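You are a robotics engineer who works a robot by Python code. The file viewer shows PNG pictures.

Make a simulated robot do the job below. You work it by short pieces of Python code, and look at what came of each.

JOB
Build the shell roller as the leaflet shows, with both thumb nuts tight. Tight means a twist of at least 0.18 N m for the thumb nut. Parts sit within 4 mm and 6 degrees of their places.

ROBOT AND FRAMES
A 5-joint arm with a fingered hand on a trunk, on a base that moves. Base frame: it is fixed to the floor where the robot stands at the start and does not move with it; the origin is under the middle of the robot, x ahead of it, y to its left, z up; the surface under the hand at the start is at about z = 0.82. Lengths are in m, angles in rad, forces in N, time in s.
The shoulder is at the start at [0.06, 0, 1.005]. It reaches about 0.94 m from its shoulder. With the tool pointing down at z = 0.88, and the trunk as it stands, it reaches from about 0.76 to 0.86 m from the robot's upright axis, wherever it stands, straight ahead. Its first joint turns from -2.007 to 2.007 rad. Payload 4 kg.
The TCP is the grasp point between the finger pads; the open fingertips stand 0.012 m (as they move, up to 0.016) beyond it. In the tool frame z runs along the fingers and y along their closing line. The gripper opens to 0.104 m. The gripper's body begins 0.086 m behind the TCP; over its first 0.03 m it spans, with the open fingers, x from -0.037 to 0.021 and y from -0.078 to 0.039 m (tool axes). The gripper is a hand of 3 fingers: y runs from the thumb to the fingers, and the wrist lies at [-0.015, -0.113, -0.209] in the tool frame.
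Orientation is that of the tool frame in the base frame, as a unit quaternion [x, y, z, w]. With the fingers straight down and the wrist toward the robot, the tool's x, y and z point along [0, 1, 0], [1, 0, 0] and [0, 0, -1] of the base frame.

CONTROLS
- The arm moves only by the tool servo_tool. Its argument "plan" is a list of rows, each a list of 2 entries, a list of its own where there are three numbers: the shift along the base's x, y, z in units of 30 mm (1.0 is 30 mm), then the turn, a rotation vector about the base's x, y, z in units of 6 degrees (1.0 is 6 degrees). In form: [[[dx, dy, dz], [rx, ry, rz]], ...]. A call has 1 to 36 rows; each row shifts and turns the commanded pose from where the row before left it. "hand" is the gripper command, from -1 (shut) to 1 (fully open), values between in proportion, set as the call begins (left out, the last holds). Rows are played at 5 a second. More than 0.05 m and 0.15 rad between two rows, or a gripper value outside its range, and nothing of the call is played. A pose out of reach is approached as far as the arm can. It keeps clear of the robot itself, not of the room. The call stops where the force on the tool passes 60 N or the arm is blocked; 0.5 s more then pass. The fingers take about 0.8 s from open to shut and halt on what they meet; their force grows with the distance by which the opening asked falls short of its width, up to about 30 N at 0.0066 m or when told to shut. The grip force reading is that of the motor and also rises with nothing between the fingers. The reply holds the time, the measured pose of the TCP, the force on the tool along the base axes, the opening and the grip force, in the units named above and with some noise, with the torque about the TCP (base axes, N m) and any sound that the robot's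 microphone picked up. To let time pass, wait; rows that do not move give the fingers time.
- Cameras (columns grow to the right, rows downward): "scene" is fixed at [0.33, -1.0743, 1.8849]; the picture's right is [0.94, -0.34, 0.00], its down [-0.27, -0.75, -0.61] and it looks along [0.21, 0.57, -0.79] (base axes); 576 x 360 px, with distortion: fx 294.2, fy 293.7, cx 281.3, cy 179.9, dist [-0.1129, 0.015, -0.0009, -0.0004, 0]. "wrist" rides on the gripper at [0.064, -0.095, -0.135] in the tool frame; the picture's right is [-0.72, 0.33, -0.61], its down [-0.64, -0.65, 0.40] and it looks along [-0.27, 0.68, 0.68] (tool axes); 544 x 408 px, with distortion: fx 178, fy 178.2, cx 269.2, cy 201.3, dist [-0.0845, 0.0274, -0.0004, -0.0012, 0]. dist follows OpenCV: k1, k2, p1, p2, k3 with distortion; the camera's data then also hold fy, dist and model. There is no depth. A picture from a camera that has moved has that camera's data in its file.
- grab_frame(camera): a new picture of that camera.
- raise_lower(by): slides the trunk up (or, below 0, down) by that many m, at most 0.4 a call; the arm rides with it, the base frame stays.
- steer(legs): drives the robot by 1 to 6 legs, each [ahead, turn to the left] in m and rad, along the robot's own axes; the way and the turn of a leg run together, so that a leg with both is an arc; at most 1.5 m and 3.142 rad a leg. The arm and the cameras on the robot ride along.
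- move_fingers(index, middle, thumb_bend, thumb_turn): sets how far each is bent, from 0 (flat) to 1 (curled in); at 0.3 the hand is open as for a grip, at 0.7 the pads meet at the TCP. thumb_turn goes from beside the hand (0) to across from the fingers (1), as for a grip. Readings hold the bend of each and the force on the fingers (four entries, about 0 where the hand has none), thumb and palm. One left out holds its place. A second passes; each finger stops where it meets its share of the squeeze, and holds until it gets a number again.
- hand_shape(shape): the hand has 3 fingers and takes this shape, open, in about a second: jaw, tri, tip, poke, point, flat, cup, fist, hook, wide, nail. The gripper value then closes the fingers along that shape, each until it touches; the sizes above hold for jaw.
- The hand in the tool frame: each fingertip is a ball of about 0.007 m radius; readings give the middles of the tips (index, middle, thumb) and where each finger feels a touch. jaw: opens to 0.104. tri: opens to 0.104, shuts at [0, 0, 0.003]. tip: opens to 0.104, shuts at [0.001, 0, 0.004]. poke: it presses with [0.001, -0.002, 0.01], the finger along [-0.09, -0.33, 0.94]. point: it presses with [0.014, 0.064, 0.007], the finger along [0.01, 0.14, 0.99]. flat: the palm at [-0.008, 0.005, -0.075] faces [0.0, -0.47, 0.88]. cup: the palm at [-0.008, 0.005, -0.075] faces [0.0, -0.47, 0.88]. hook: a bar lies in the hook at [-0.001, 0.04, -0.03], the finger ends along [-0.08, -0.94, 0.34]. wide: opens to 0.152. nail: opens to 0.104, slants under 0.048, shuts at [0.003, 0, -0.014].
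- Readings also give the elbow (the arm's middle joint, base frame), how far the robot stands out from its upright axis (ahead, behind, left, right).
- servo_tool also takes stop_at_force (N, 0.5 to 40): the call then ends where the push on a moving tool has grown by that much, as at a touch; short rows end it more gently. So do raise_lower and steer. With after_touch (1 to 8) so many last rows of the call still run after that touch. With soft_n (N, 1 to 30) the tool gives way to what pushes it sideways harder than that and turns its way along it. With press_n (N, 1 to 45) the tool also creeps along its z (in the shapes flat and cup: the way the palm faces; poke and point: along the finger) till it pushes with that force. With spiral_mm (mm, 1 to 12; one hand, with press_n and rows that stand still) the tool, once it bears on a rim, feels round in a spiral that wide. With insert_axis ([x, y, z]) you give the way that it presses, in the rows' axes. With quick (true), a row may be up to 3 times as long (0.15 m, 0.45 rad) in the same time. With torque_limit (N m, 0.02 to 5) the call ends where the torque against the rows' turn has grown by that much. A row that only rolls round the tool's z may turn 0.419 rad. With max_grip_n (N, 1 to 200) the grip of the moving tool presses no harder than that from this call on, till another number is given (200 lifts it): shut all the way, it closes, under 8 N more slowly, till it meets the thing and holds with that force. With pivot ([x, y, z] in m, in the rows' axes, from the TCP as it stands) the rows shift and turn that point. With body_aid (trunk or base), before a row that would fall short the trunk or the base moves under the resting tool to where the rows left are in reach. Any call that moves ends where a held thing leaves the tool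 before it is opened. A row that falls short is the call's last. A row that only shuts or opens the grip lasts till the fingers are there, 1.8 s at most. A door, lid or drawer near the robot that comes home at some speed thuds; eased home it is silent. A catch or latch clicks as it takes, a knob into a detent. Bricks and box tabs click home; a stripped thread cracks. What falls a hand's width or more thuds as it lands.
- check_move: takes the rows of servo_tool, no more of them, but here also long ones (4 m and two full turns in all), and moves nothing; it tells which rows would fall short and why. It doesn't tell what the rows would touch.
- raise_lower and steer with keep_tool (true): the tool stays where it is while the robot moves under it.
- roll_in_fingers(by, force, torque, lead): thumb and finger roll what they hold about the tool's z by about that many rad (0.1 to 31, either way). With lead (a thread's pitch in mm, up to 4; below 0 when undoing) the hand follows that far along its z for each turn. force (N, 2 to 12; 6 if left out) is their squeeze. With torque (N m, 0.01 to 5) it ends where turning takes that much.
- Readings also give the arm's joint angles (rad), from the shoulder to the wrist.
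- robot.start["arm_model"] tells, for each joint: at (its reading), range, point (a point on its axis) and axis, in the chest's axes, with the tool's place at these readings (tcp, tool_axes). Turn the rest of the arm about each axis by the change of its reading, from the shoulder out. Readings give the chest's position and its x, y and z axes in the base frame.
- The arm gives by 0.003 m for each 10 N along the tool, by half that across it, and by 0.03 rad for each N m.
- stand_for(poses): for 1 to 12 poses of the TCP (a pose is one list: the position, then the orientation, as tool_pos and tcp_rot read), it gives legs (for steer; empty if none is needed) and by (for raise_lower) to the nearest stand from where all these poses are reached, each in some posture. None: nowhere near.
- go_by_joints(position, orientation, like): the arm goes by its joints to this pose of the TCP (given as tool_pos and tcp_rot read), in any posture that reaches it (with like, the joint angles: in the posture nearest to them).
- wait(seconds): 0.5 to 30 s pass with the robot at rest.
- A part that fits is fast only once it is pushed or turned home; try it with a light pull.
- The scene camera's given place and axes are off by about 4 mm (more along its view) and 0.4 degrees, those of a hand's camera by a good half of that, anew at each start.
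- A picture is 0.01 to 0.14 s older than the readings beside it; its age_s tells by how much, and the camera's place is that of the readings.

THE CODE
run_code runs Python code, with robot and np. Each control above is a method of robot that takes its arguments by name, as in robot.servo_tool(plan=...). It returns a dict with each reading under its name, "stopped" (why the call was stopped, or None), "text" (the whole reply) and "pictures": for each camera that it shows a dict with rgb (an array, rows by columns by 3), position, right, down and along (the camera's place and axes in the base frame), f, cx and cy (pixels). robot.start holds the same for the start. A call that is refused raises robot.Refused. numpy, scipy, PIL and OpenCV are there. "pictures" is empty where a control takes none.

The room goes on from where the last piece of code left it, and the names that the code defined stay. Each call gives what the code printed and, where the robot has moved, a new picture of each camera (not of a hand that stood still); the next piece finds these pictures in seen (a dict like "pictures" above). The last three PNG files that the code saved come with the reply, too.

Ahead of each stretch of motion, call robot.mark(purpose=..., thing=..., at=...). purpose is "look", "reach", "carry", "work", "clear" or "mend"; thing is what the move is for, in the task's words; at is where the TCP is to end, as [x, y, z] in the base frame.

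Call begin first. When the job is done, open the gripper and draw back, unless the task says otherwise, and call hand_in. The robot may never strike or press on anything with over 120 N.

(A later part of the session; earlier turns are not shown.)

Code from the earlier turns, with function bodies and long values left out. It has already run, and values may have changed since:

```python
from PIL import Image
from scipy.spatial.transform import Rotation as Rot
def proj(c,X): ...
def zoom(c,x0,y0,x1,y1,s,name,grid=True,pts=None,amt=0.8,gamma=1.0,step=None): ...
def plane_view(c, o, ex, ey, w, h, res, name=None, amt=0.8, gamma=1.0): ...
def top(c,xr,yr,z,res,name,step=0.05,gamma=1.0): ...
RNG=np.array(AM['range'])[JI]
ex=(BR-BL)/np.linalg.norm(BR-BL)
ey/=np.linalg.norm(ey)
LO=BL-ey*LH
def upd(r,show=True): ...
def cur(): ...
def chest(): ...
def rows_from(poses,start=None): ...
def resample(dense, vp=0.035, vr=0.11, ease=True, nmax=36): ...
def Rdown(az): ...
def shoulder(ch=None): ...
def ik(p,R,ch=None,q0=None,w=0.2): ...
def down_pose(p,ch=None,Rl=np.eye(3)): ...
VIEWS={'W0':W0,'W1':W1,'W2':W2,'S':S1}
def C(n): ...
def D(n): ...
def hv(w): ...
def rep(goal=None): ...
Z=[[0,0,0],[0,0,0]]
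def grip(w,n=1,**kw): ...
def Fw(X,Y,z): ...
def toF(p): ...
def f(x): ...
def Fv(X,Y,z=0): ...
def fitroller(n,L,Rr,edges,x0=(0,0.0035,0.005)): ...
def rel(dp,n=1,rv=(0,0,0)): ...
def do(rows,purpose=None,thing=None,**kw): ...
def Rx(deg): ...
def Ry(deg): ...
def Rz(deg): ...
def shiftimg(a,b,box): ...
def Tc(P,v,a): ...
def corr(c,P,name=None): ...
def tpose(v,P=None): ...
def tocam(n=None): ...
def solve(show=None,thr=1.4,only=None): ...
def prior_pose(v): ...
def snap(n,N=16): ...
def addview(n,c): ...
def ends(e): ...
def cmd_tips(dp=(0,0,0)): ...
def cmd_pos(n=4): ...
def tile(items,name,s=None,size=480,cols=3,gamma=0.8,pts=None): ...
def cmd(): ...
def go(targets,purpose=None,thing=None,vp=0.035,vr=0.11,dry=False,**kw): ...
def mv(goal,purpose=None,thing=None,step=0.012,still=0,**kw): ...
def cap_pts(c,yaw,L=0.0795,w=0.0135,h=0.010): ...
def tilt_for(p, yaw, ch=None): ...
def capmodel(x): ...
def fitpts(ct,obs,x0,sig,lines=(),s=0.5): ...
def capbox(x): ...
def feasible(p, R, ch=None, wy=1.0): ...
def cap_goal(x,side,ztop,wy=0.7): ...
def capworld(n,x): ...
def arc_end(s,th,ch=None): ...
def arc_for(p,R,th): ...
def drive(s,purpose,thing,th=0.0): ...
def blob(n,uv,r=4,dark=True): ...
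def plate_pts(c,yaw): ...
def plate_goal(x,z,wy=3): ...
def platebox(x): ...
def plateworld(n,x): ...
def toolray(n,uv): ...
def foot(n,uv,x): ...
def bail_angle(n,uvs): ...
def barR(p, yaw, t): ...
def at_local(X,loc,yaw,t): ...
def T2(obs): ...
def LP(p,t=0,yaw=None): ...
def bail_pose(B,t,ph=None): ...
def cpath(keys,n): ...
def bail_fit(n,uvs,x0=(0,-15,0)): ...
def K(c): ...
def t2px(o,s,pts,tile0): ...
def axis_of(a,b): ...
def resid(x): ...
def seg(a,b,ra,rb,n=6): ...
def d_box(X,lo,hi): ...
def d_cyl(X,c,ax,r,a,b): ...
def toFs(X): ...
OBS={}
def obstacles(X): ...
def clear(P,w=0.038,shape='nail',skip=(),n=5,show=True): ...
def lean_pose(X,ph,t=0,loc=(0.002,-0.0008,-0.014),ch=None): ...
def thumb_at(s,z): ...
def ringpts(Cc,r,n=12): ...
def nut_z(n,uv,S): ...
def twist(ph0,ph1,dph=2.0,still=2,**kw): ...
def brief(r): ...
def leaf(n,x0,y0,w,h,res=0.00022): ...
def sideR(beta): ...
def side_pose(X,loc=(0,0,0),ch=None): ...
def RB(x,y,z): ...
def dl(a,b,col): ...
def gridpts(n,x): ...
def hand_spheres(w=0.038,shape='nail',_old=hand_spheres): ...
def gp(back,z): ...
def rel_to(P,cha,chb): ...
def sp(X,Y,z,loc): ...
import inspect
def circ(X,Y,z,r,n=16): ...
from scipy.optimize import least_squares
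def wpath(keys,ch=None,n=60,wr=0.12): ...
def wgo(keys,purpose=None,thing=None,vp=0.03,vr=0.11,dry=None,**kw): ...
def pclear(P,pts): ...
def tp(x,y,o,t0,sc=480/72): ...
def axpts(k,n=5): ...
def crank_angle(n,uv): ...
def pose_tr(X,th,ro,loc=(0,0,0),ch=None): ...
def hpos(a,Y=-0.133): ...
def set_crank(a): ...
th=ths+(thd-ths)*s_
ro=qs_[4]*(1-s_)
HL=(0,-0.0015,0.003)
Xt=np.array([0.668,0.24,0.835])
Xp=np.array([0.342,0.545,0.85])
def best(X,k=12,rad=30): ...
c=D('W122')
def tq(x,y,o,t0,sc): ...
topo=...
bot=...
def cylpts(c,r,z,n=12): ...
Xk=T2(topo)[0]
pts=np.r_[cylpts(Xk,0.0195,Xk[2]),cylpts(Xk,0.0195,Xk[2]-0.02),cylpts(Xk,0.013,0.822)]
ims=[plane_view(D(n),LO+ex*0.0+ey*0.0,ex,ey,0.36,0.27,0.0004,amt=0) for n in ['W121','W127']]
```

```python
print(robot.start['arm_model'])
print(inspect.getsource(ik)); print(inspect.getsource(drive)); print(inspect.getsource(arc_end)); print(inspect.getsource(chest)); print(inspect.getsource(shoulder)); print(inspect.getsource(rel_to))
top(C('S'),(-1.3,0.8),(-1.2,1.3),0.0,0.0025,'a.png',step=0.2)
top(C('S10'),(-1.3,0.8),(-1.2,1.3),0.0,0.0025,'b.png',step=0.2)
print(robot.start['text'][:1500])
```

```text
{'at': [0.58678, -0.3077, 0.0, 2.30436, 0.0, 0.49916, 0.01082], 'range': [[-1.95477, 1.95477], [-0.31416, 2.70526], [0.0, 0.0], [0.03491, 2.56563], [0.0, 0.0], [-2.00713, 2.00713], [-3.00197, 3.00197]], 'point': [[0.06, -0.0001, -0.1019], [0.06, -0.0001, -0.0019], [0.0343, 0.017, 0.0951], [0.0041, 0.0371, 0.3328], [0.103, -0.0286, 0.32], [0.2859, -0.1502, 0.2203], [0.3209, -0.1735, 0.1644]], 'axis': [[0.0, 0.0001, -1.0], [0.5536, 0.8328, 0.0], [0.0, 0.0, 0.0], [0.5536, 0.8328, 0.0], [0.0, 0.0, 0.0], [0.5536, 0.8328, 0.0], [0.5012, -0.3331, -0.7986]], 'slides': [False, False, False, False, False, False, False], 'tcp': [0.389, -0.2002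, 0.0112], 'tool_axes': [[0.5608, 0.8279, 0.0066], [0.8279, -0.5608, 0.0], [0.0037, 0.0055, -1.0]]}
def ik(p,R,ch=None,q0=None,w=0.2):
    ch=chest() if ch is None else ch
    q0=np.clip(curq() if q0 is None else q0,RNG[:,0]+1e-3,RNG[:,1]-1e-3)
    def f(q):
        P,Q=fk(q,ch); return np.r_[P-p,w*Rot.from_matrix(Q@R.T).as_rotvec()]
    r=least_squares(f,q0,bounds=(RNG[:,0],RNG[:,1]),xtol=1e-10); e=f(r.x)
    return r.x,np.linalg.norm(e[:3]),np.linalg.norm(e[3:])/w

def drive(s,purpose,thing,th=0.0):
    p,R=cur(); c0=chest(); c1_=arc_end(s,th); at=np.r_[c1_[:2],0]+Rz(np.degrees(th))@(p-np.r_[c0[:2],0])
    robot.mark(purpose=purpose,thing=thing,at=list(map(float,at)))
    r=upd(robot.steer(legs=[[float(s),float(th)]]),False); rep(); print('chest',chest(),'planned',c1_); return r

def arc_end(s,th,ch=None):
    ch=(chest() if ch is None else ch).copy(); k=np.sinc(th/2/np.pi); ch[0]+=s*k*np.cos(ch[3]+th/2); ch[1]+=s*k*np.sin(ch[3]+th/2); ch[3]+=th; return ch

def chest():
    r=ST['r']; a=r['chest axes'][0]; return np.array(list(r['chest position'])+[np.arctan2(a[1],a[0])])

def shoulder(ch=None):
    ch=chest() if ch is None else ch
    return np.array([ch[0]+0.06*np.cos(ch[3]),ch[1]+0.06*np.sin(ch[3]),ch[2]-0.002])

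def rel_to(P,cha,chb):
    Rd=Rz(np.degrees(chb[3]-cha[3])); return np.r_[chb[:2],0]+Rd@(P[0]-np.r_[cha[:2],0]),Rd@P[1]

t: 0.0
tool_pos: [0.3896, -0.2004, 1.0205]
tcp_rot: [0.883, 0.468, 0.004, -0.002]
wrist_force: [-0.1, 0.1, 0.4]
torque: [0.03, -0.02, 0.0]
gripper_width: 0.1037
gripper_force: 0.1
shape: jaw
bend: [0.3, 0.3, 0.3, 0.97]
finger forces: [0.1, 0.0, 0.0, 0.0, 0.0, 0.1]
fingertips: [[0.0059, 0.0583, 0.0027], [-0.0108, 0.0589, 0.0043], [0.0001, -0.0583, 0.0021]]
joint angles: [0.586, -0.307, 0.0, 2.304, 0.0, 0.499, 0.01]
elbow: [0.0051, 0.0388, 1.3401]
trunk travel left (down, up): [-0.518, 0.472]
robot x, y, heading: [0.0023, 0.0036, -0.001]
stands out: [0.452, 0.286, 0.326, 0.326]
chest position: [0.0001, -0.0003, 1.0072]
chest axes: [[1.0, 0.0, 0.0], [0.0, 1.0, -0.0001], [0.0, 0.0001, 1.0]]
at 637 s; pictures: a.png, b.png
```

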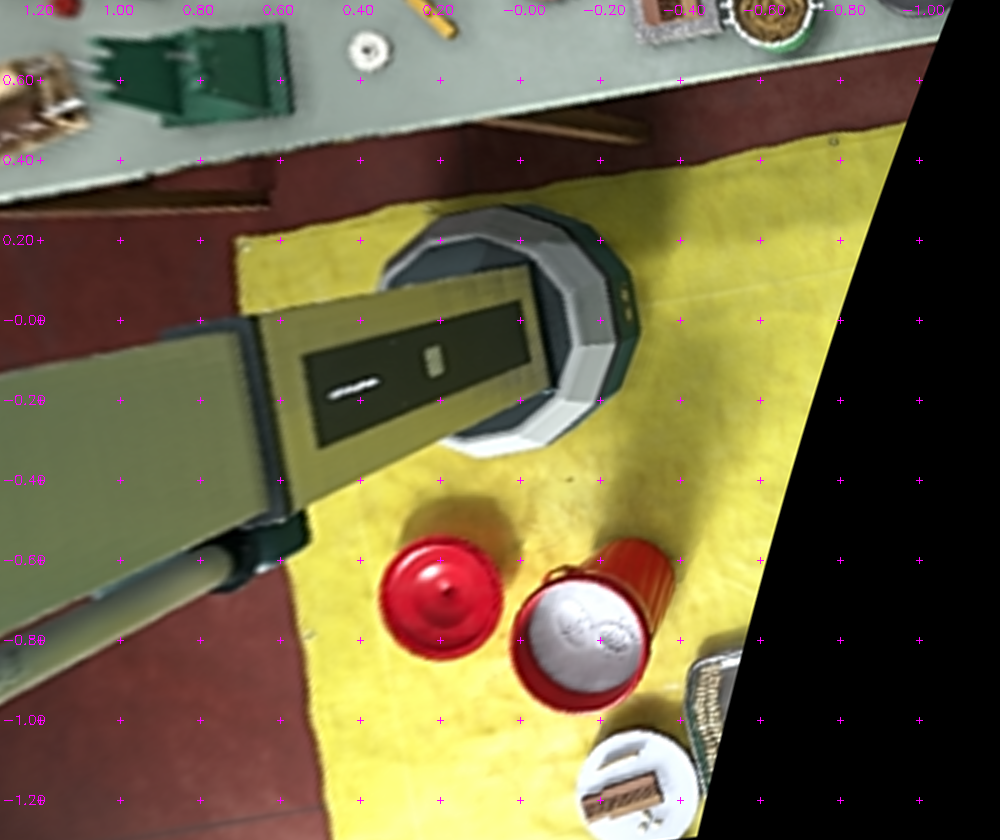

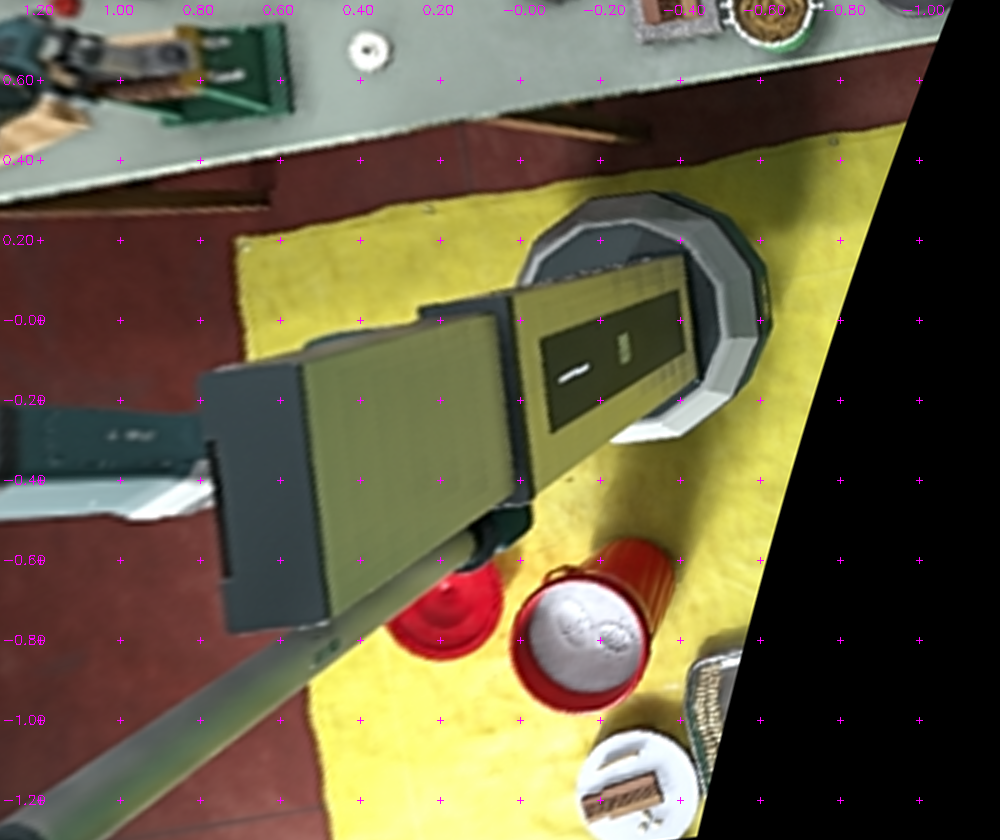

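```python
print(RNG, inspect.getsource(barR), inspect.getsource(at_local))
def tilt_pose(p,t,ch=None):
    s=shoulder(ch); az=np.degrees(np.arctan2(p[1]-s[1],p[0]-s[0])); R=Rdown(np.radians(az)) if False else down_pose(p,ch)[1]
    return np.array(p,float),Rot.from_rotvec(-np.radians(t)*R[:,0]).as_matrix()@R
P=tilt_pose(Fw(-0.07,0,0.848),35,np.array([-0.07,-0.18,1.0068,1.66])); print(P[1])
for sx in (0.0,-0.04,-0.08,-0.11):
    sy=-0.0548+(sx-0.4868)*np.tan(0.1131); h=1.66
    ch=np.array([sx-0.06*np.cos(h),sy-0.06*np.sin(h),1.0068,h])
    for X,z,t in [(-0.175,0.87,0),(-0.097,0.85,0),(-0.115,0.85,20),(-0.115,0.85,35),(-0.07,0.85,40)]:
        q,e1,e2=ik(*tilt_pose(Fw(X,0,z),t,ch),ch=ch,q0=np.array([1.5,0.3,2.0,0,0])); print(sx,X,t,q.round(2),round(e1,4),round(e2,3))
```

```text
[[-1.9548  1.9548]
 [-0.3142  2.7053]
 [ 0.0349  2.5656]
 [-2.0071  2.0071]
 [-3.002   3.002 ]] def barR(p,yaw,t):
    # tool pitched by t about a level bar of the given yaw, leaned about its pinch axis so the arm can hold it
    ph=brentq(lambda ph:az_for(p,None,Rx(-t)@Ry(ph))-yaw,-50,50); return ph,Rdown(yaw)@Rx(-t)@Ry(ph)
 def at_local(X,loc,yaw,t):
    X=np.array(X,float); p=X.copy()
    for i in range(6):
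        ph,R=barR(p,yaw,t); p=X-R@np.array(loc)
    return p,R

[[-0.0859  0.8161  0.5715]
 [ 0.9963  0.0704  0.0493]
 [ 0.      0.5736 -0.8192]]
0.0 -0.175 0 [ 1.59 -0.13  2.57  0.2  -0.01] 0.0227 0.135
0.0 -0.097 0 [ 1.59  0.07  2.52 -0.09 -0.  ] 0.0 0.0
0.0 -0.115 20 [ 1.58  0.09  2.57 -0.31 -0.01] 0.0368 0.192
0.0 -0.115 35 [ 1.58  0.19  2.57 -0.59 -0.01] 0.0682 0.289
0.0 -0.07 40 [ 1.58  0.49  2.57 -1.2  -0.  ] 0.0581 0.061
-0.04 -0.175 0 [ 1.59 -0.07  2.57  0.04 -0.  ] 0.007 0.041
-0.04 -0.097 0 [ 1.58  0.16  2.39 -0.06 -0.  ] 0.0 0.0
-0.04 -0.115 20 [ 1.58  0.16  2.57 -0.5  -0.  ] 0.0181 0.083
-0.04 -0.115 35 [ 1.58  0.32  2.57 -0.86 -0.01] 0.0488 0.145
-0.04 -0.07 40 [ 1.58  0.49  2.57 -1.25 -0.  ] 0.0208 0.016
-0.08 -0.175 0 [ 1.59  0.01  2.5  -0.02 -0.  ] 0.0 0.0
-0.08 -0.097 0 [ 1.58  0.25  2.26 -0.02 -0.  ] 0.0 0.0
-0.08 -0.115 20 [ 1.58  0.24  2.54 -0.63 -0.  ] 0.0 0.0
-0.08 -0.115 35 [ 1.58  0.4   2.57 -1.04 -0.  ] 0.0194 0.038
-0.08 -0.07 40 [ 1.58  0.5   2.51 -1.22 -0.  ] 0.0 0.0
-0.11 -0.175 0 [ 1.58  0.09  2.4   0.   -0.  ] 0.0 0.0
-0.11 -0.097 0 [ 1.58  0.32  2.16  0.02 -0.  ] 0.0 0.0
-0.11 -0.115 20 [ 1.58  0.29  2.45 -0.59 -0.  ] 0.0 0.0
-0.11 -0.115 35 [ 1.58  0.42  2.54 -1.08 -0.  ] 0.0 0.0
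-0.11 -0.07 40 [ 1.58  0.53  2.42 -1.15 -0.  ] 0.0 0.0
at 637 s; pictures: none, as the robot has not moved
```

```python
set_crank(181)
c0=chest()
sol=least_squares(lambda a: shoulder(arc_end(a[0],a[1],c0))[:2]-np.array([-0.108,0.099]),[0.95,-0.6]).x; print(sol); S1=arc_end(*sol,c0); print(S1,np.degrees(S1[3]))
PL=np.array([0.342,0.5365,0.886])
OBS['plunger']=((PL[0],PL[1],0),(0,0,1),0.0195,0.82,0.886)
OBS['rack']=((0.49,0.23,0),(0,0,1),0.10,0.82,0.867); OBS['plate2']=((0.39,0.42,0),(0,0,1),0.08,0.82,0.85)
OBS['rod1']=((0.505,0.575,0),(0,0,1),0.008,0.82,1.05); OBS['rod2']=((0.625,0.585,0),(0,0,1),0.008,0.82,1.05)
Ppre=down_pose([PL[0],PL[1],0.94],S1); Pnow=rel_to(Ppre,S1,c0); print(Pnow[0], ik(*Pnow))
for f in np.linspace(0,1,14):
    ch=arc_end(sol[0]*f,sol[1]*f,c0); P=rel_to(Ppre,S1,ch); print(ch[:2].round(2),P[0].round(3),clear(P,0.06,'tri',show=False)[:2])
keys=[pose_tr(hpos(181,-0.168)+[0,0,0.006],th,ro,HL),Pnow]
poses=resample(wpath([cmd()]+keys),0.03,0.11)
for P in poses: print(P[0].round(3), clear(P,0.04,'tri',n=2,show=False)[:2])
print([ (k,np.array(v).shape) for k,v in hand_spheres(0.04,'tri').items()])
for nm,X in [('tube',Fw(0,0,1.06)),('tube',Fw(0,0,1.0)),('tray',[0.616,0.2295,0.84])]: print(nm,ik(*down_pose(X,S1),ch=S1,q0=np.array([1.5,0.3,2,0,0])))
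```

```text
[ 0.9845 -0.6052]
[-0.1035  0.0392  1.006   1.6455] 94.28176534155925
[ 0.3372 -0.1997  0.94  ] (array([ 0.8983,  0.4679,  1.614 ,  0.414 , -0.0001]), np.float64(1.2153122648662827e-06), np.float64(3.3108739117456667e-05))
[ 0.25 -0.86] [ 0.337 -0.2    0.94 ] [(89.5, 'middle', 'wg'), (93.5, 'middle', 'wall')]
[ 0.21 -0.8 ] [ 0.322 -0.144  0.94 ] [(101.3, 'middle', 'wall'), (101.9, 'middle', 'wg')]
[ 0.16 -0.74] [ 0.309 -0.088  0.94 ] [(106.6, 'middle', 'wall'), (108.9, 'middle', 'roller')]
[ 0.12 -0.68] [ 0.298 -0.032  0.94 ] [(106.6, 'middle', 'wall'), (113.7, 'middle', 'roller')]
[ 0.09 -0.61] [0.291 0.025 0.94 ] [(113.2, 'middle', 'table'), (119.1, 'index', 'table')]
[ 0.05 -0.54] [0.286 0.083 0.94 ] [(111.6, 'middle', 'table'), (116.6, 'index', 'table')]
[ 0.02 -0.47] [0.284 0.14  0.94 ] [(107.3, 'middle', 'rack'), (109.6, 'middle', 'table')]
[-0.01 -0.4 ] [0.284 0.198 0.94 ] [(98.0, 'middle', 'rack'), (107.8, 'middle', 'table')]
[-0.03 -0.33] [0.287 0.255 0.94 ] [(100.0, 'middle', 'rack'), (107.0, 'middle', 'table')]
[-0.05 -0.26] [0.293 0.312 0.94 ] [(83.5, 'middle', 'plate2'), (84.2, 'index', 'plate2')]
[-0.07 -0.19] [0.301 0.369 0.94 ] [(79.0, 'index', 'plate2'), (79.0, 'middle', 'plate2')]
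[-0.09 -0.11] [0.312 0.425 0.94 ] [(70.6, 'index', 'plunger'), (79.0, 'index', 'plate2')]
[-0.1  -0.04] [0.326 0.481 0.94 ] [(43.1, 'index', 'plunger'), (46.8, 'middle', 'plunger')]
[-0.1   0.04] [0.342 0.536 0.94 ] [(46.2, 'index', 'plunger'), (46.2, 'middle', 'plunger')]
[ 0.483 -0.205  0.858] [(8.7, 'thumb', 'handle'), (13.4, 'middle', 'table')]
[ 0.484 -0.227  0.864] [(18.9, 'middle', 'table'), (21.5, 'index', 'handle')]
[ 0.475 -0.227  0.873] [(16.5, 'index', 'handle'), (19.5, 'middle', 'handle')]
[ 0.466 -0.226  0.878] [(13.9, 'index', 'handle'), (16.4, 'middle', 'handle')]
[ 0.457 -0.225  0.883] [(14.3, 'middle', 'handle'), (15.3, 'index', 'handle')]
[ 0.447 -0.224  0.888] [(15.0, 'middle', 'handle'), (20.5, 'index', 'handle')]
[ 0.438 -0.223  0.893] [(19.5, 'middle', 'handle'), (28.4, 'index', 'handle')]
[ 0.429 -0.221  0.897] [(26.8, 'middle', 'handle'), (35.9, 'index', 'chub')]
[ 0.42  -0.22   0.902] [(34.1, 'index', 'chub'), (35.5, 'middle', 'handle')]
[ 0.411 -0.218  0.906] [(34.3, 'index', 'chub'), (39.0, 'index', 'shaft')]
[ 0.402 -0.216  0.91 ] [(38.0, 'index', 'chub'), (38.8, 'middle', 'chub')]
[ 0.393 -0.214  0.914] [(40.9, 'middle', 'chub'), (44.1, 'index', 'wg')]
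[ 0.384 -0.212  0.919] [(47.0, 'middle', 'chub'), (47.3, 'middle', 'wg')]
[ 0.375 -0.21   0.923] [(50.3, 'middle', 'wg'), (56.2, 'middle', 'chub')]
[ 0.366 -0.208  0.927] [(56.9, 'middle', 'wg'), (63.9, 'middle', 'wall')]
[ 0.357 -0.206  0.931] [(66.3, 'middle', 'wg'), (71.1, 'middle', 'wall')]
[ 0.348 -0.203  0.935] [(77.6, 'middle', 'wg'), (80.6, 'middle', 'wall')]
[ 0.341 -0.201  0.938] [(87.0, 'middle', 'wg'), (89.5, 'middle', 'wall')]
[ 0.337 -0.2    0.94 ] [(92.5, 'middle', 'wg'), (94.9, 'middle', 'wall')]
[('roll', (9, 4)), ('palm', (10, 4)), ('cam', (7, 4)), ('thumb', (12, 4)), ('index', (11, 4)), ('middle', (11, 4))]
tube (array([ 1.9233,  0.3344,  1.4626,  0.6989, -0.0002]), np.float64(5.512801776405548e-06), np.float64(0.00014713043414834348))
tube (array([ 1.9233,  0.3704,  1.5826,  0.5427, -0.0002]), np.float64(5.2731172193093596e-06), np.float64(0.00014073475114170612))
tray (array([ 1.4878,  0.9119,  1.1461,  0.4377, -0.0001]), np.float64(1.4413588884188712e-06), np.float64(4.573124349092902e-05))
at 637 s; pictures: scene, wrist
```

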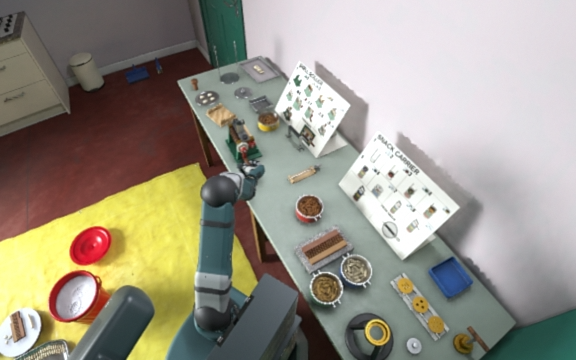

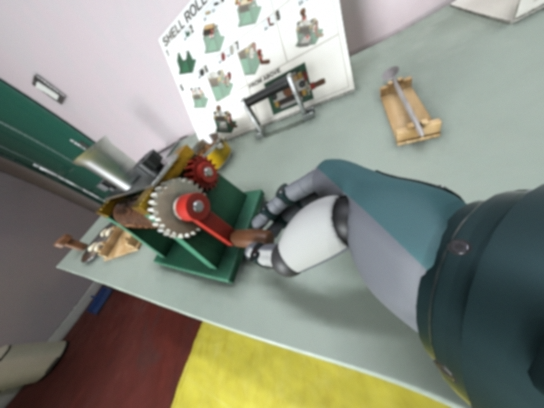

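```python
sol=least_squares(lambda a: shoulder(arc_end(a[0],a[1],c0))[:2]-np.array([-0.092,0.096]),[0.95,-0.6]).x; S1=arc_end(*sol,c0); print(sol,S1,np.degrees(S1[3]))
Ppre=down_pose([PL[0],PL[1],0.94],S1); Pnow=rel_to(Ppre,S1,c0); print(Pnow[0])
keys=[pose_tr(hpos(181,-0.178)+[0,0,0.009],th,ro,HL),Pnow]
s=cmd(); poses=resample(wpath([s]+keys),0.03,0.11)
m=min(clear(P,0.056,'tri',show=False)[0] for P in poses); print(m)
if m[0]>8:
    robot.mark(purpose='clear',thing='crank',at=list(map(float,Pnow[0])))
    r=upd(robot.servo_tool(plan=[Z]+rows_from(poses,s),hand=hv(0.056),max_grip_n=8),False); rep(Pnow)
    c=snap('W129')
    pts=np.r_[circ(-0.0225,-0.1435,0.916-0.0595,0.009,8),circ(-0.0225,-0.1035,0.916,0.0105,8)]
    tile([('W129',Fw(-0.0225,-0.08,0.9),70)],'a.png',cols=1,size=900,pts=pts)
```

```text
[ 0.9776 -0.6308] [-0.0891  0.0361  1.006   1.6199] 92.81468923385539
[ 0.3067 -0.2038  0.94  ]
(11.9, 'middle', 'table')
t 642.3 stop=None p=[ 0.3075 -0.2027  0.9405] F=[0.8, 0.3, 0.2] T=[0.03, 0.01, 0.01] w=0.0556 g=0.0 err mm [0.8 1.1 0.5] deg [ 0.   0.  -0.3]
at 642 s; pictures: scene, wrist, a.png
```

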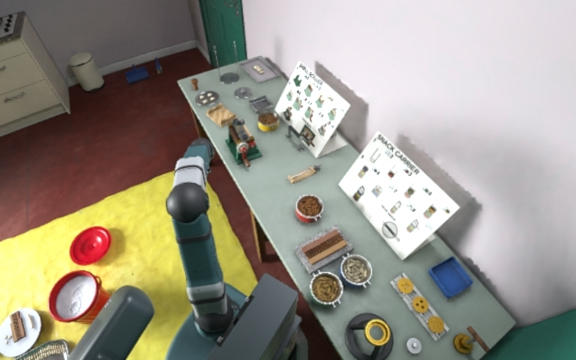

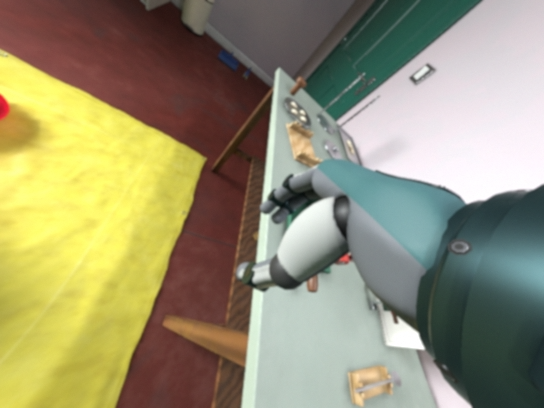

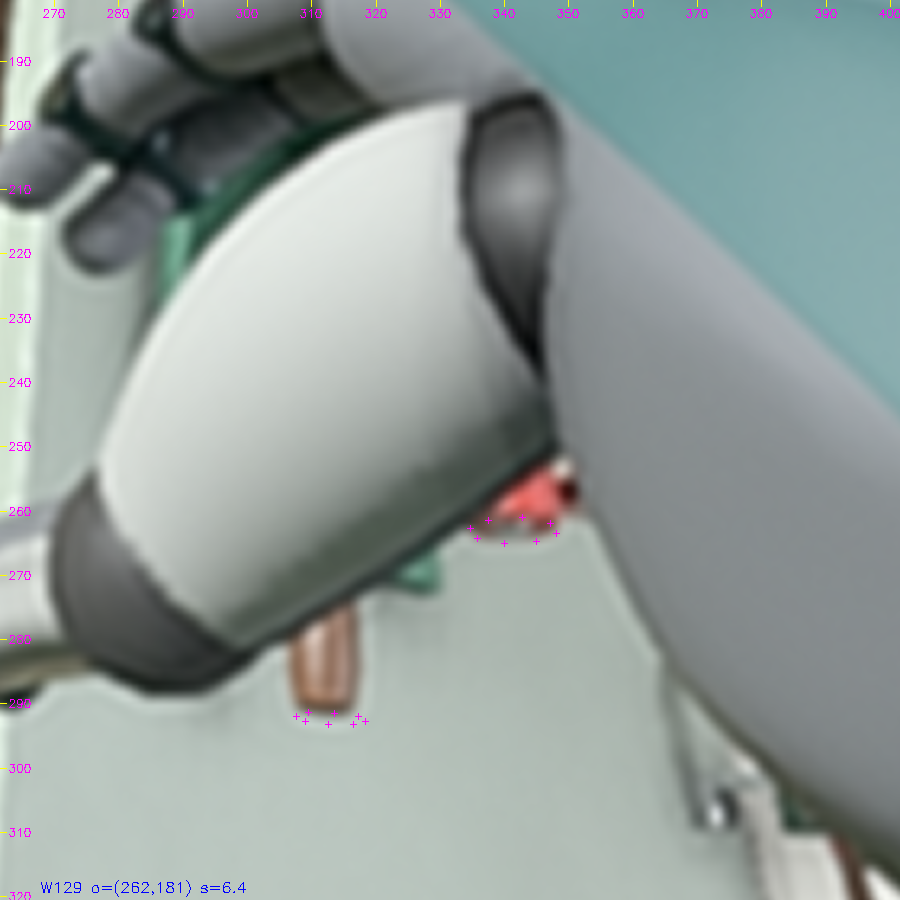

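```python
r=drive(sol[0],'reach','plunger',sol[1])
c=snap('W130'); print(shoulder())
pts=np.r_[cylpts(PL,0.0195,PL[2]),cylpts(PL,0.0125,0.822)]
tile([('W130',PL-[0,0,0.02],60)],'a.png',cols=1,size=900,pts=pts)
```

```text
t 647.7 stop=None p=[0.3221 0.5565 0.9397] F=[0.7, 0.1, -1.1] T=[-0.02, 0.03, 0.02] w=0.0556 g=0.0
chest [-0.1026  0.0501  1.0075  1.6339] planned [-0.0894  0.0361  1.006   1.6199]
[-0.1064  0.11    1.0055]
at 648 s; pictures: scene, wrist, a.png
```

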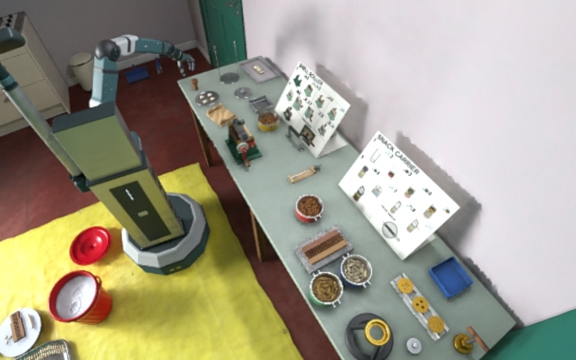

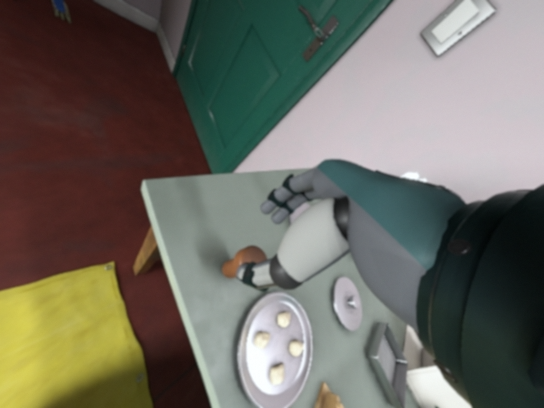

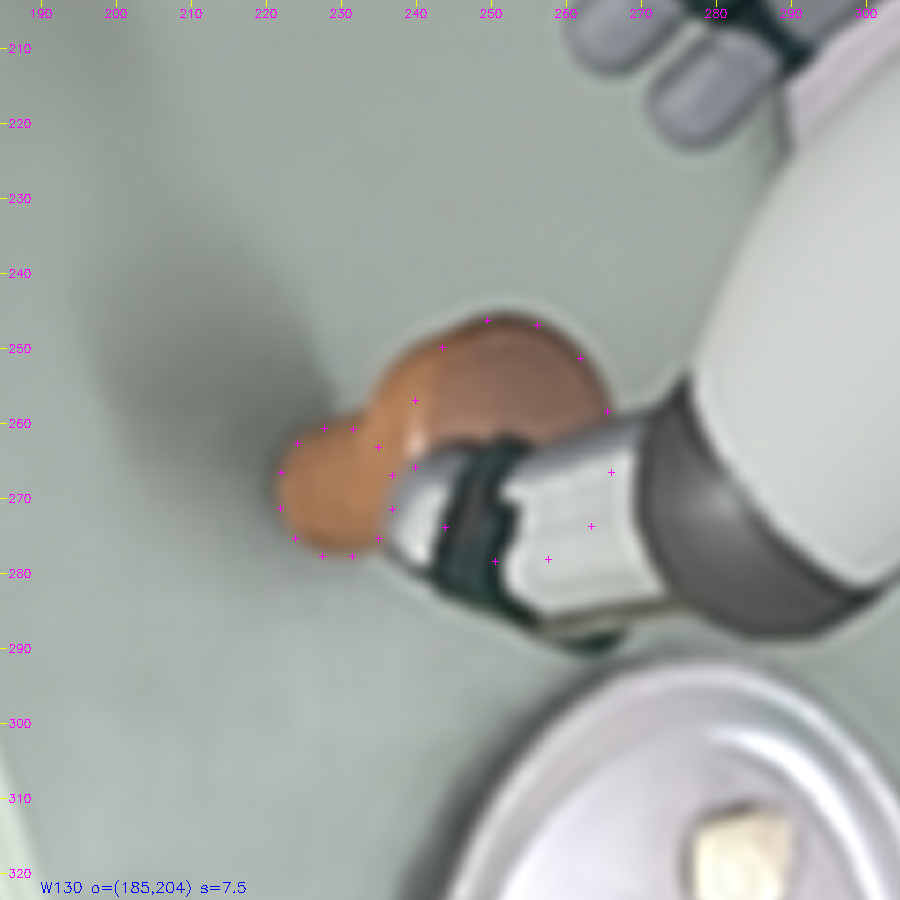

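```python
print(ik(*down_pose(Fw(0,0,1.0))))
Rp=down_pose(PL)[1]; pg=PL+Rp@np.array([0,0.001,0])+np.array([0,0.0005,0])
keys=[down_pose([pg[0],pg[1],0.905]),down_pose([pg[0],pg[1],0.882])]
r=wgo(keys,'reach','plunger',vp=0.018)
r=grip(0.028,n=1,max_grip_n=7)
c=snap('W131'); tile([('W131',PL-[0,0,0.02],60)],'a.png',cols=1,size=900,pts=pts)
```

```text
(array([ 1.9296,  0.3754,  1.5798,  0.5406, -0.0002]), np.float64(5.299726062006689e-06), np.float64(0.00014141969998449173))
t 649.4 stop=None p=[0.3435 0.5375 0.8836] F=[-0.4, -0.4, 0.0] T=[-0.03, -0.01, -0.02] w=0.0556 g=0.1 err mm [ 0.8 -0.2  1.6] deg [ 0.   0.1 -0.1]
t 650.5 stop=None p=[0.3431 0.5367 0.8821] F=[0.4, -1.0, 0.4] T=[-0.01, 0.0, 0.02] w=0.0354 g=6.8
   > mean force: [0.23, -0.06, 0.01]
   > touch: [[0.0075, 0.02, 0.0042], [-0.0076, 0.0195, 0.0039], [0.0014, -0.02, 0.0036]]
[[0.0087, 0.0249, 0.0044], [-0.0091, 0.0253, 0.0042], [0.0004, -0.0255, 0.0037]] [2.9, 3.4, 0.1, 0.0, 6.4, 0.0]
at 651 s; pictures: scene, wrist, a.png
```

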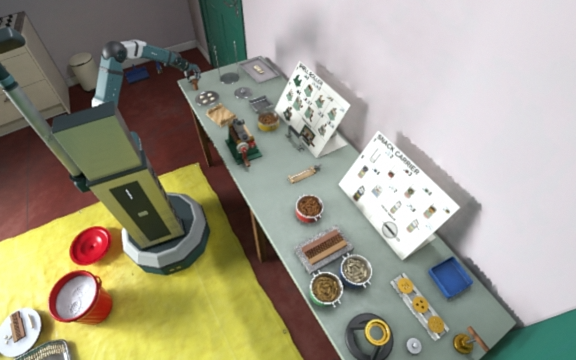

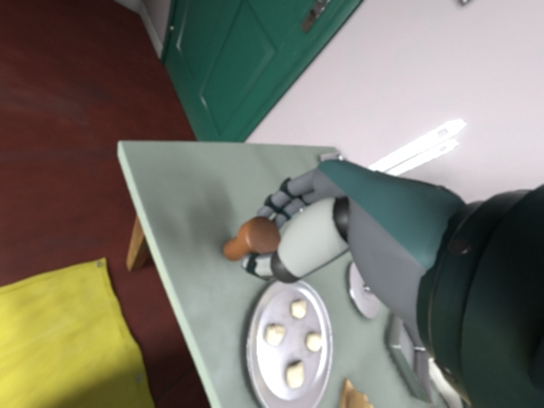

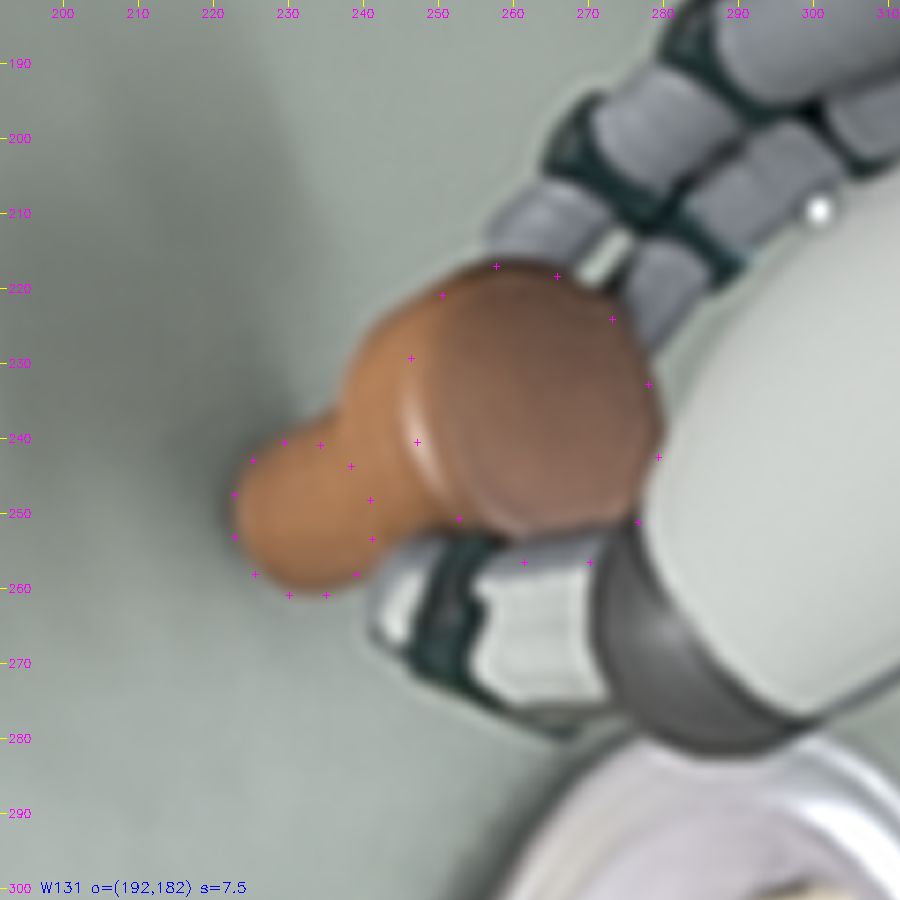

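```python
p,R=cur(); PB=R.T@(np.array([PL[0]+0.0003,PL[1]+0.0005,0.822])-p); print(PB)
OBS.pop('plunger')
PP=np.array([[PB[0]+0.0125*np.cos(a),PB[1]+0.0125*np.sin(a),z] for a in np.linspace(0,2*np.pi,8,endpoint=False) for z in (0.06,0.04,0.02)])
tb=Fw(0,0,0.9915)
keys=[down_pose([p[0]+0.003,p[1]-0.006,0.925]),down_pose([0.44,0.28,1.04]),down_pose([tb[0],tb[1]+0.03,1.075]),down_pose([tb[0],tb[1],1.066])]
poses=resample(wpath([cmd()]+keys),0.035,0.11)
for P in poses: print(P[0].round(3), clear(P,0.036,'tri',n=2,show=False)[:1],pclear(P,PP))
print(robot.check_move(plan=rows_from(poses,cmd()))['text'][:300])
if min(pclear(P,PP)[0][0] for P in poses[1:])>8:
    r=wgo(keys,'carry','plunger',vp=0.035)
    c=snap('W132'); p,R=tpose('W132')
    pts=np.r_[cylpts(tb,0.0205,0.9915),p+PP[::3]@R.T]
    tile([('W132',tb+[0,0,0.02],55)],'a.png',cols=1,size=900,pts=pts)
```

```text
[ 0.0008 -0.0004  0.0601]
[0.343 0.536 0.899] [(53.0, 'thumb', 'plate2')] [(16.6, 'table'), (34.3, 'plate2')]
[0.346 0.53  0.926] [(72.7, 'thumb', 'plate2')] [(31.7, 'plate2'), (43.7, 'table')]
[0.356 0.508 0.95 ] [(90.8, 'middle', 'plate2')] [(40.5, 'plate2'), (68.3, 'table')]
[0.368 0.481 0.968] [(103.6, 'middle', 'rod1')] [(57.8, 'plate2'), (85.8, 'table')]
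[0.381 0.452 0.983] [(111.9, 'index', 'rod1')] [(72.7, 'plate2'), (100.7, 'table')]
[0.393 0.422 0.996] [(128.2, 'index', 'rod1')] [(85.9, 'plate2'), (113.9, 'table')]
[0.405 0.391 1.008] [(146.8, 'index', 'plate2')] [(97.8, 'plate2'), (107.1, 'rack')]
[0.416 0.36  1.019] [(145.8, 'middle', 'rack')] [(99.1, 'rack'), (108.7, 'plate2')]
[0.427 0.328 1.028] [(150.5, 'middle', 'rack')] [(101.5, 'rack'), (118.6, 'plate2')]
[0.436 0.295 1.037] [(158.8, 'index', 'rack')] [(109.8, 'rack'), (132.9, 'plate2')]
[0.444 0.262 1.043] [(165.4, 'index', 'rack')] [(116.4, 'rack'), (152.6, 'plate2')]
[0.451 0.228 1.049] [(170.9, 'index', 'rack')] [(121.9, 'rack'), (166.9, 'table')]
[0.457 0.194 1.054] [(175.8, 'index', 'rack')] [(126.8, 'rack'), (168.3, 'nutL')]
[0.463 0.16  1.058] [(155.5, 'middle', 'nutL')] [(131.3, 'rack'), (135.6, 'nutL')]
[0.469 0.125 1.062] [(130.9, 'middle', 'nutL')] [(104.2, 'nutL'), (111.9, 'plate')]
[0.474 0.091 1.066] [(111.9, 'middle', 'nutL')] [(75.7, 'nutL'), (83.9, 'stud')]
[0.479 0.056 1.07 ] [(101.4, 'middle', 'nutL')] [(54.6, 'nutL'), (60.4, 'stud')]
[0.483 0.022 1.073] [(82.4, 'middle', 'tube')] [(49.5, 'tube'), (50.6, 'nutL')]
[ 0.486 -0.013  1.075] [(73.4, 'middle', 'tube')] [(25.3, 'tube'), (52.7, 'nutL')]
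[ 0.487 -0.041  1.073] [(70.5, 'middle', 'tube')] [(21.4, 'tube'), (55.6, 'nutL')]
[ 0.487 -0.055  1.066] [(63.7, 'index', 'tube')] [(14.5, 'tube'), (56.9, 'nutL')]
every row is in reach
fingertips at the last pose, as now bent (base frame): [[0.514, -0.053, 1.061], [0.508, -0.071, 1.061], [0.462, -0.047, 1.062]]
t 655.2 stop=None p=[ 0.488  -0.0555  1.0673] F=[0.1, 0.1, 0.7] T=[-0.01, 0.03, -0.03] w=0.0350 g=6.8 err mm [ 1.2 -0.7  1.3] deg [-0.1 -0.2  0.2]
   > touch: [[0.0064, 0.0203, 0.004], [-0.0069, 0.0198, 0.004], [0.0009, -0.0208, 0.0025]]
at 655 s; pictures: scene, wrist, a.png
```

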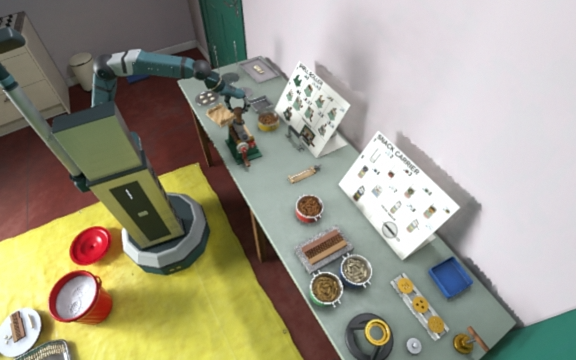

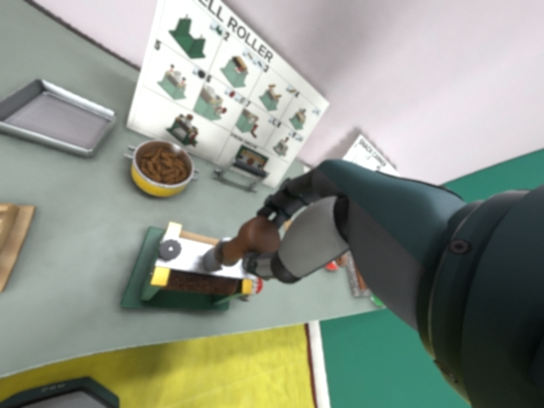

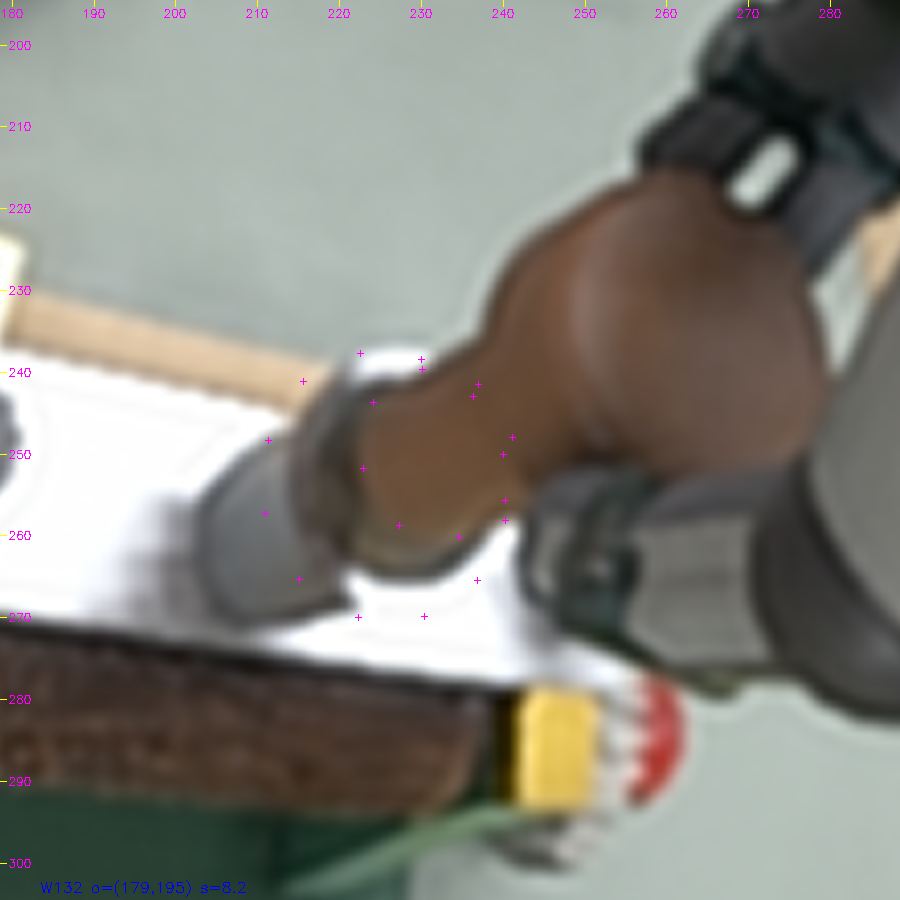

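```python
pts=np.r_[cylpts(tb,0.0205,0.9915),cylpts(tb,0.01625,0.9455)]
c=C('W132'); c2=dict(c)
zoom(c2,195,225,255,285,12,'b.png',pts=proj(c,pts),amt=0.3,gamma=2.0)
tile([('W127',tb-[0,0,0.015],35),('W115',tb-[0,0,0.015],45),('W113',tb-[0,0,0.015],35),('W128',tb-[0,0,0.015],45),('W104',tb-[0,0,0.015],60),('W96',tb-[0,0,0.015],50)],'a.png',pts=pts,gamma=1.3)
```

```text
at 655 s; pictures: b.png, a.png
```

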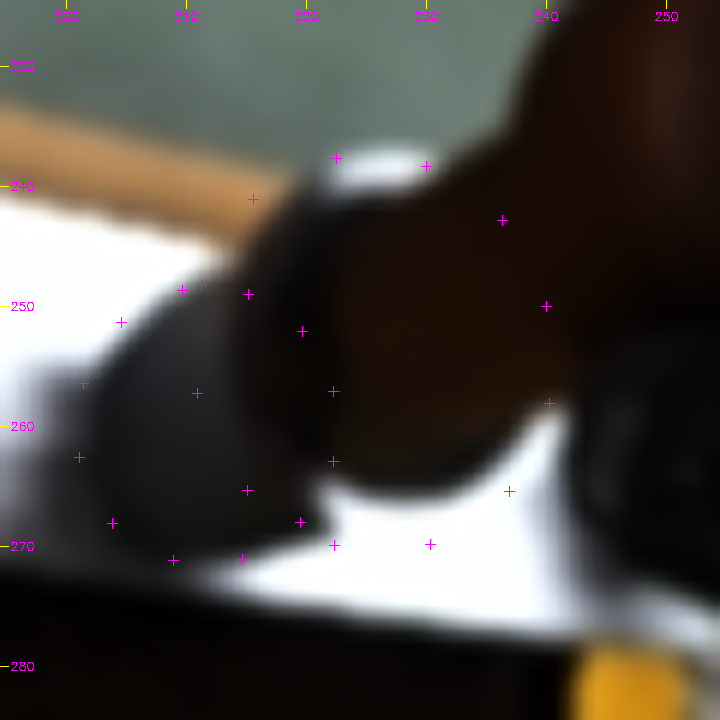

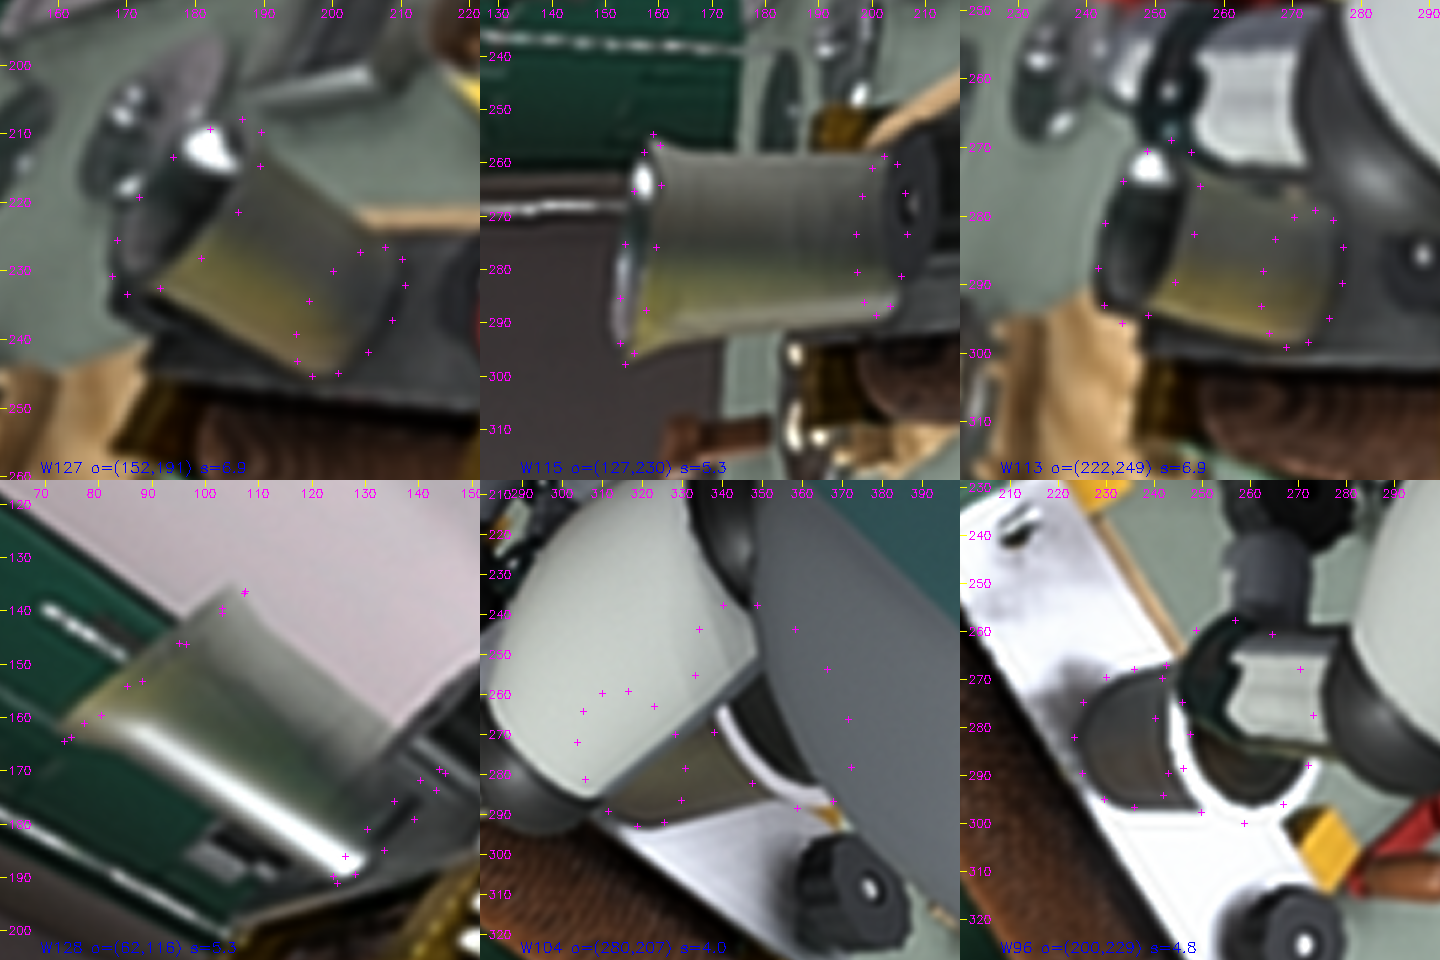

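```python
tx,ty=tb[0]+0.0003,tb[1]-0.0012
r=mv([down_pose([tx,ty,1.058]),down_pose([tx,ty,1.000])],'carry','plunger',step=0.005,stop_at_force=4)
p,R=cur(); print('bottom',toF(p+R@PB),r['fingertips'],r['finger forces'])
c=snap('W133'); tile([('W133',tb+[0,0,0.0],55)],'a.png',cols=1,size=900,pts=pts)
```

```text
t 658.6 stop=stopped in row 14: the force on the tool changed by as much as was asked; the commanded pose now lies on the row's line, as far along as the tool got p=[ 0.487  -0.056   1.0063] F=[0.6, -0.5, -0.8] T=[0.0, -0.01, -0.02] w=0.0351 g=7.3 err mm [-0.1 -0.   6.3] deg [-0.1  0.5  0.2]
   > touch: [[0.007, 0.0202, 0.0037], [-0.0068, 0.0199, 0.0031], [0.001, -0.0198, 0.0031]]
   > stopped in row 14: the force on the tool changed by as much as was asked; the commanded pose now lies on the row's line, as far along as the tool got
bottom [-0.0005 -0.0004  0.9462] [[0.0087, 0.0249, 0.0044], [-0.0079, 0.0254, 0.0042], [0.0004, -0.0255, 0.0037]] [3.6, 3.4, 0.1, 0.0, 6.8, 0.0]
at 659 s; pictures: scene, wrist, a.png
```

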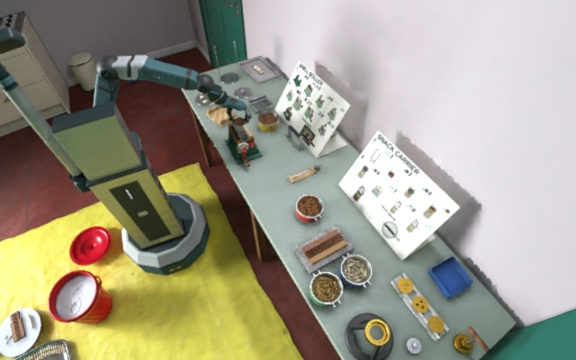

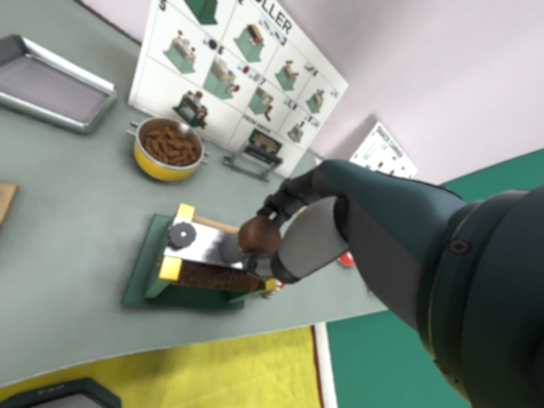

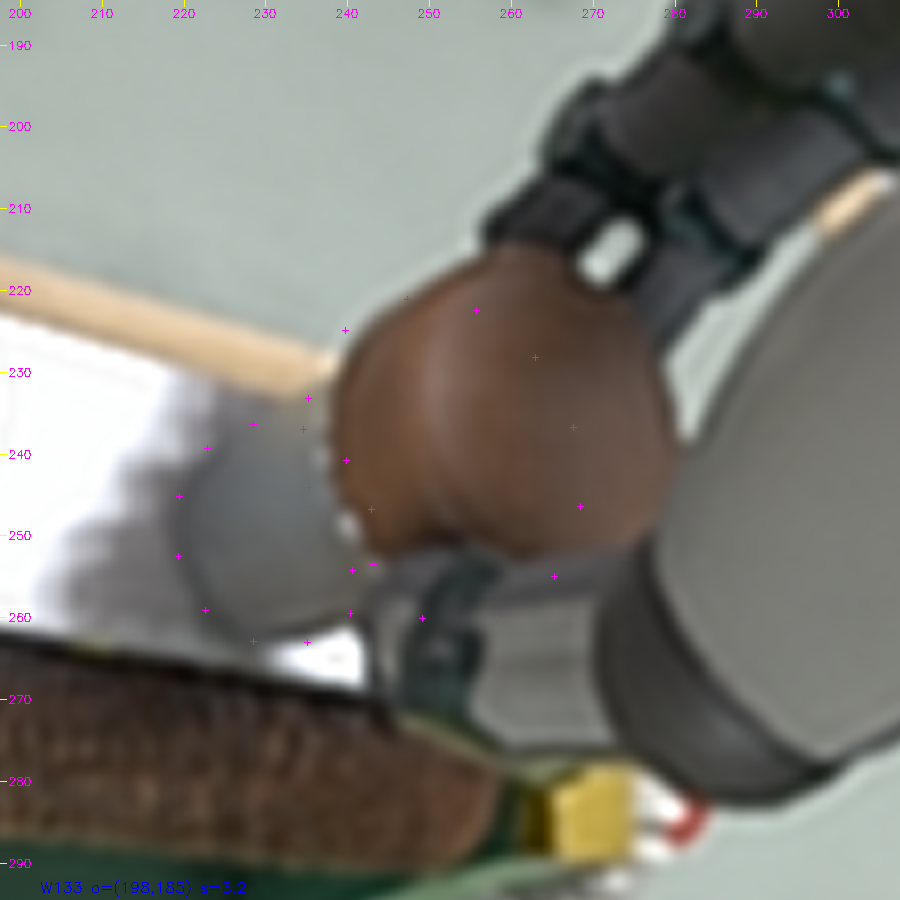

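```python
TR=np.array([[0.607,0.278,0.8465],[0.625,0.181,0.8465],[0.7295,0.199,0.8465],[0.713,0.299,0.8465]])
tile([('W132',Xt,70),('W133',Xt,70),('W106',Xt,45),('W104',Xt,36),('W108',Xt,50),('W41',Xt,56)],'a.png',pts=TR,gamma=1.2,size=600)
```

```text
at 659 s; pictures: a.png
```

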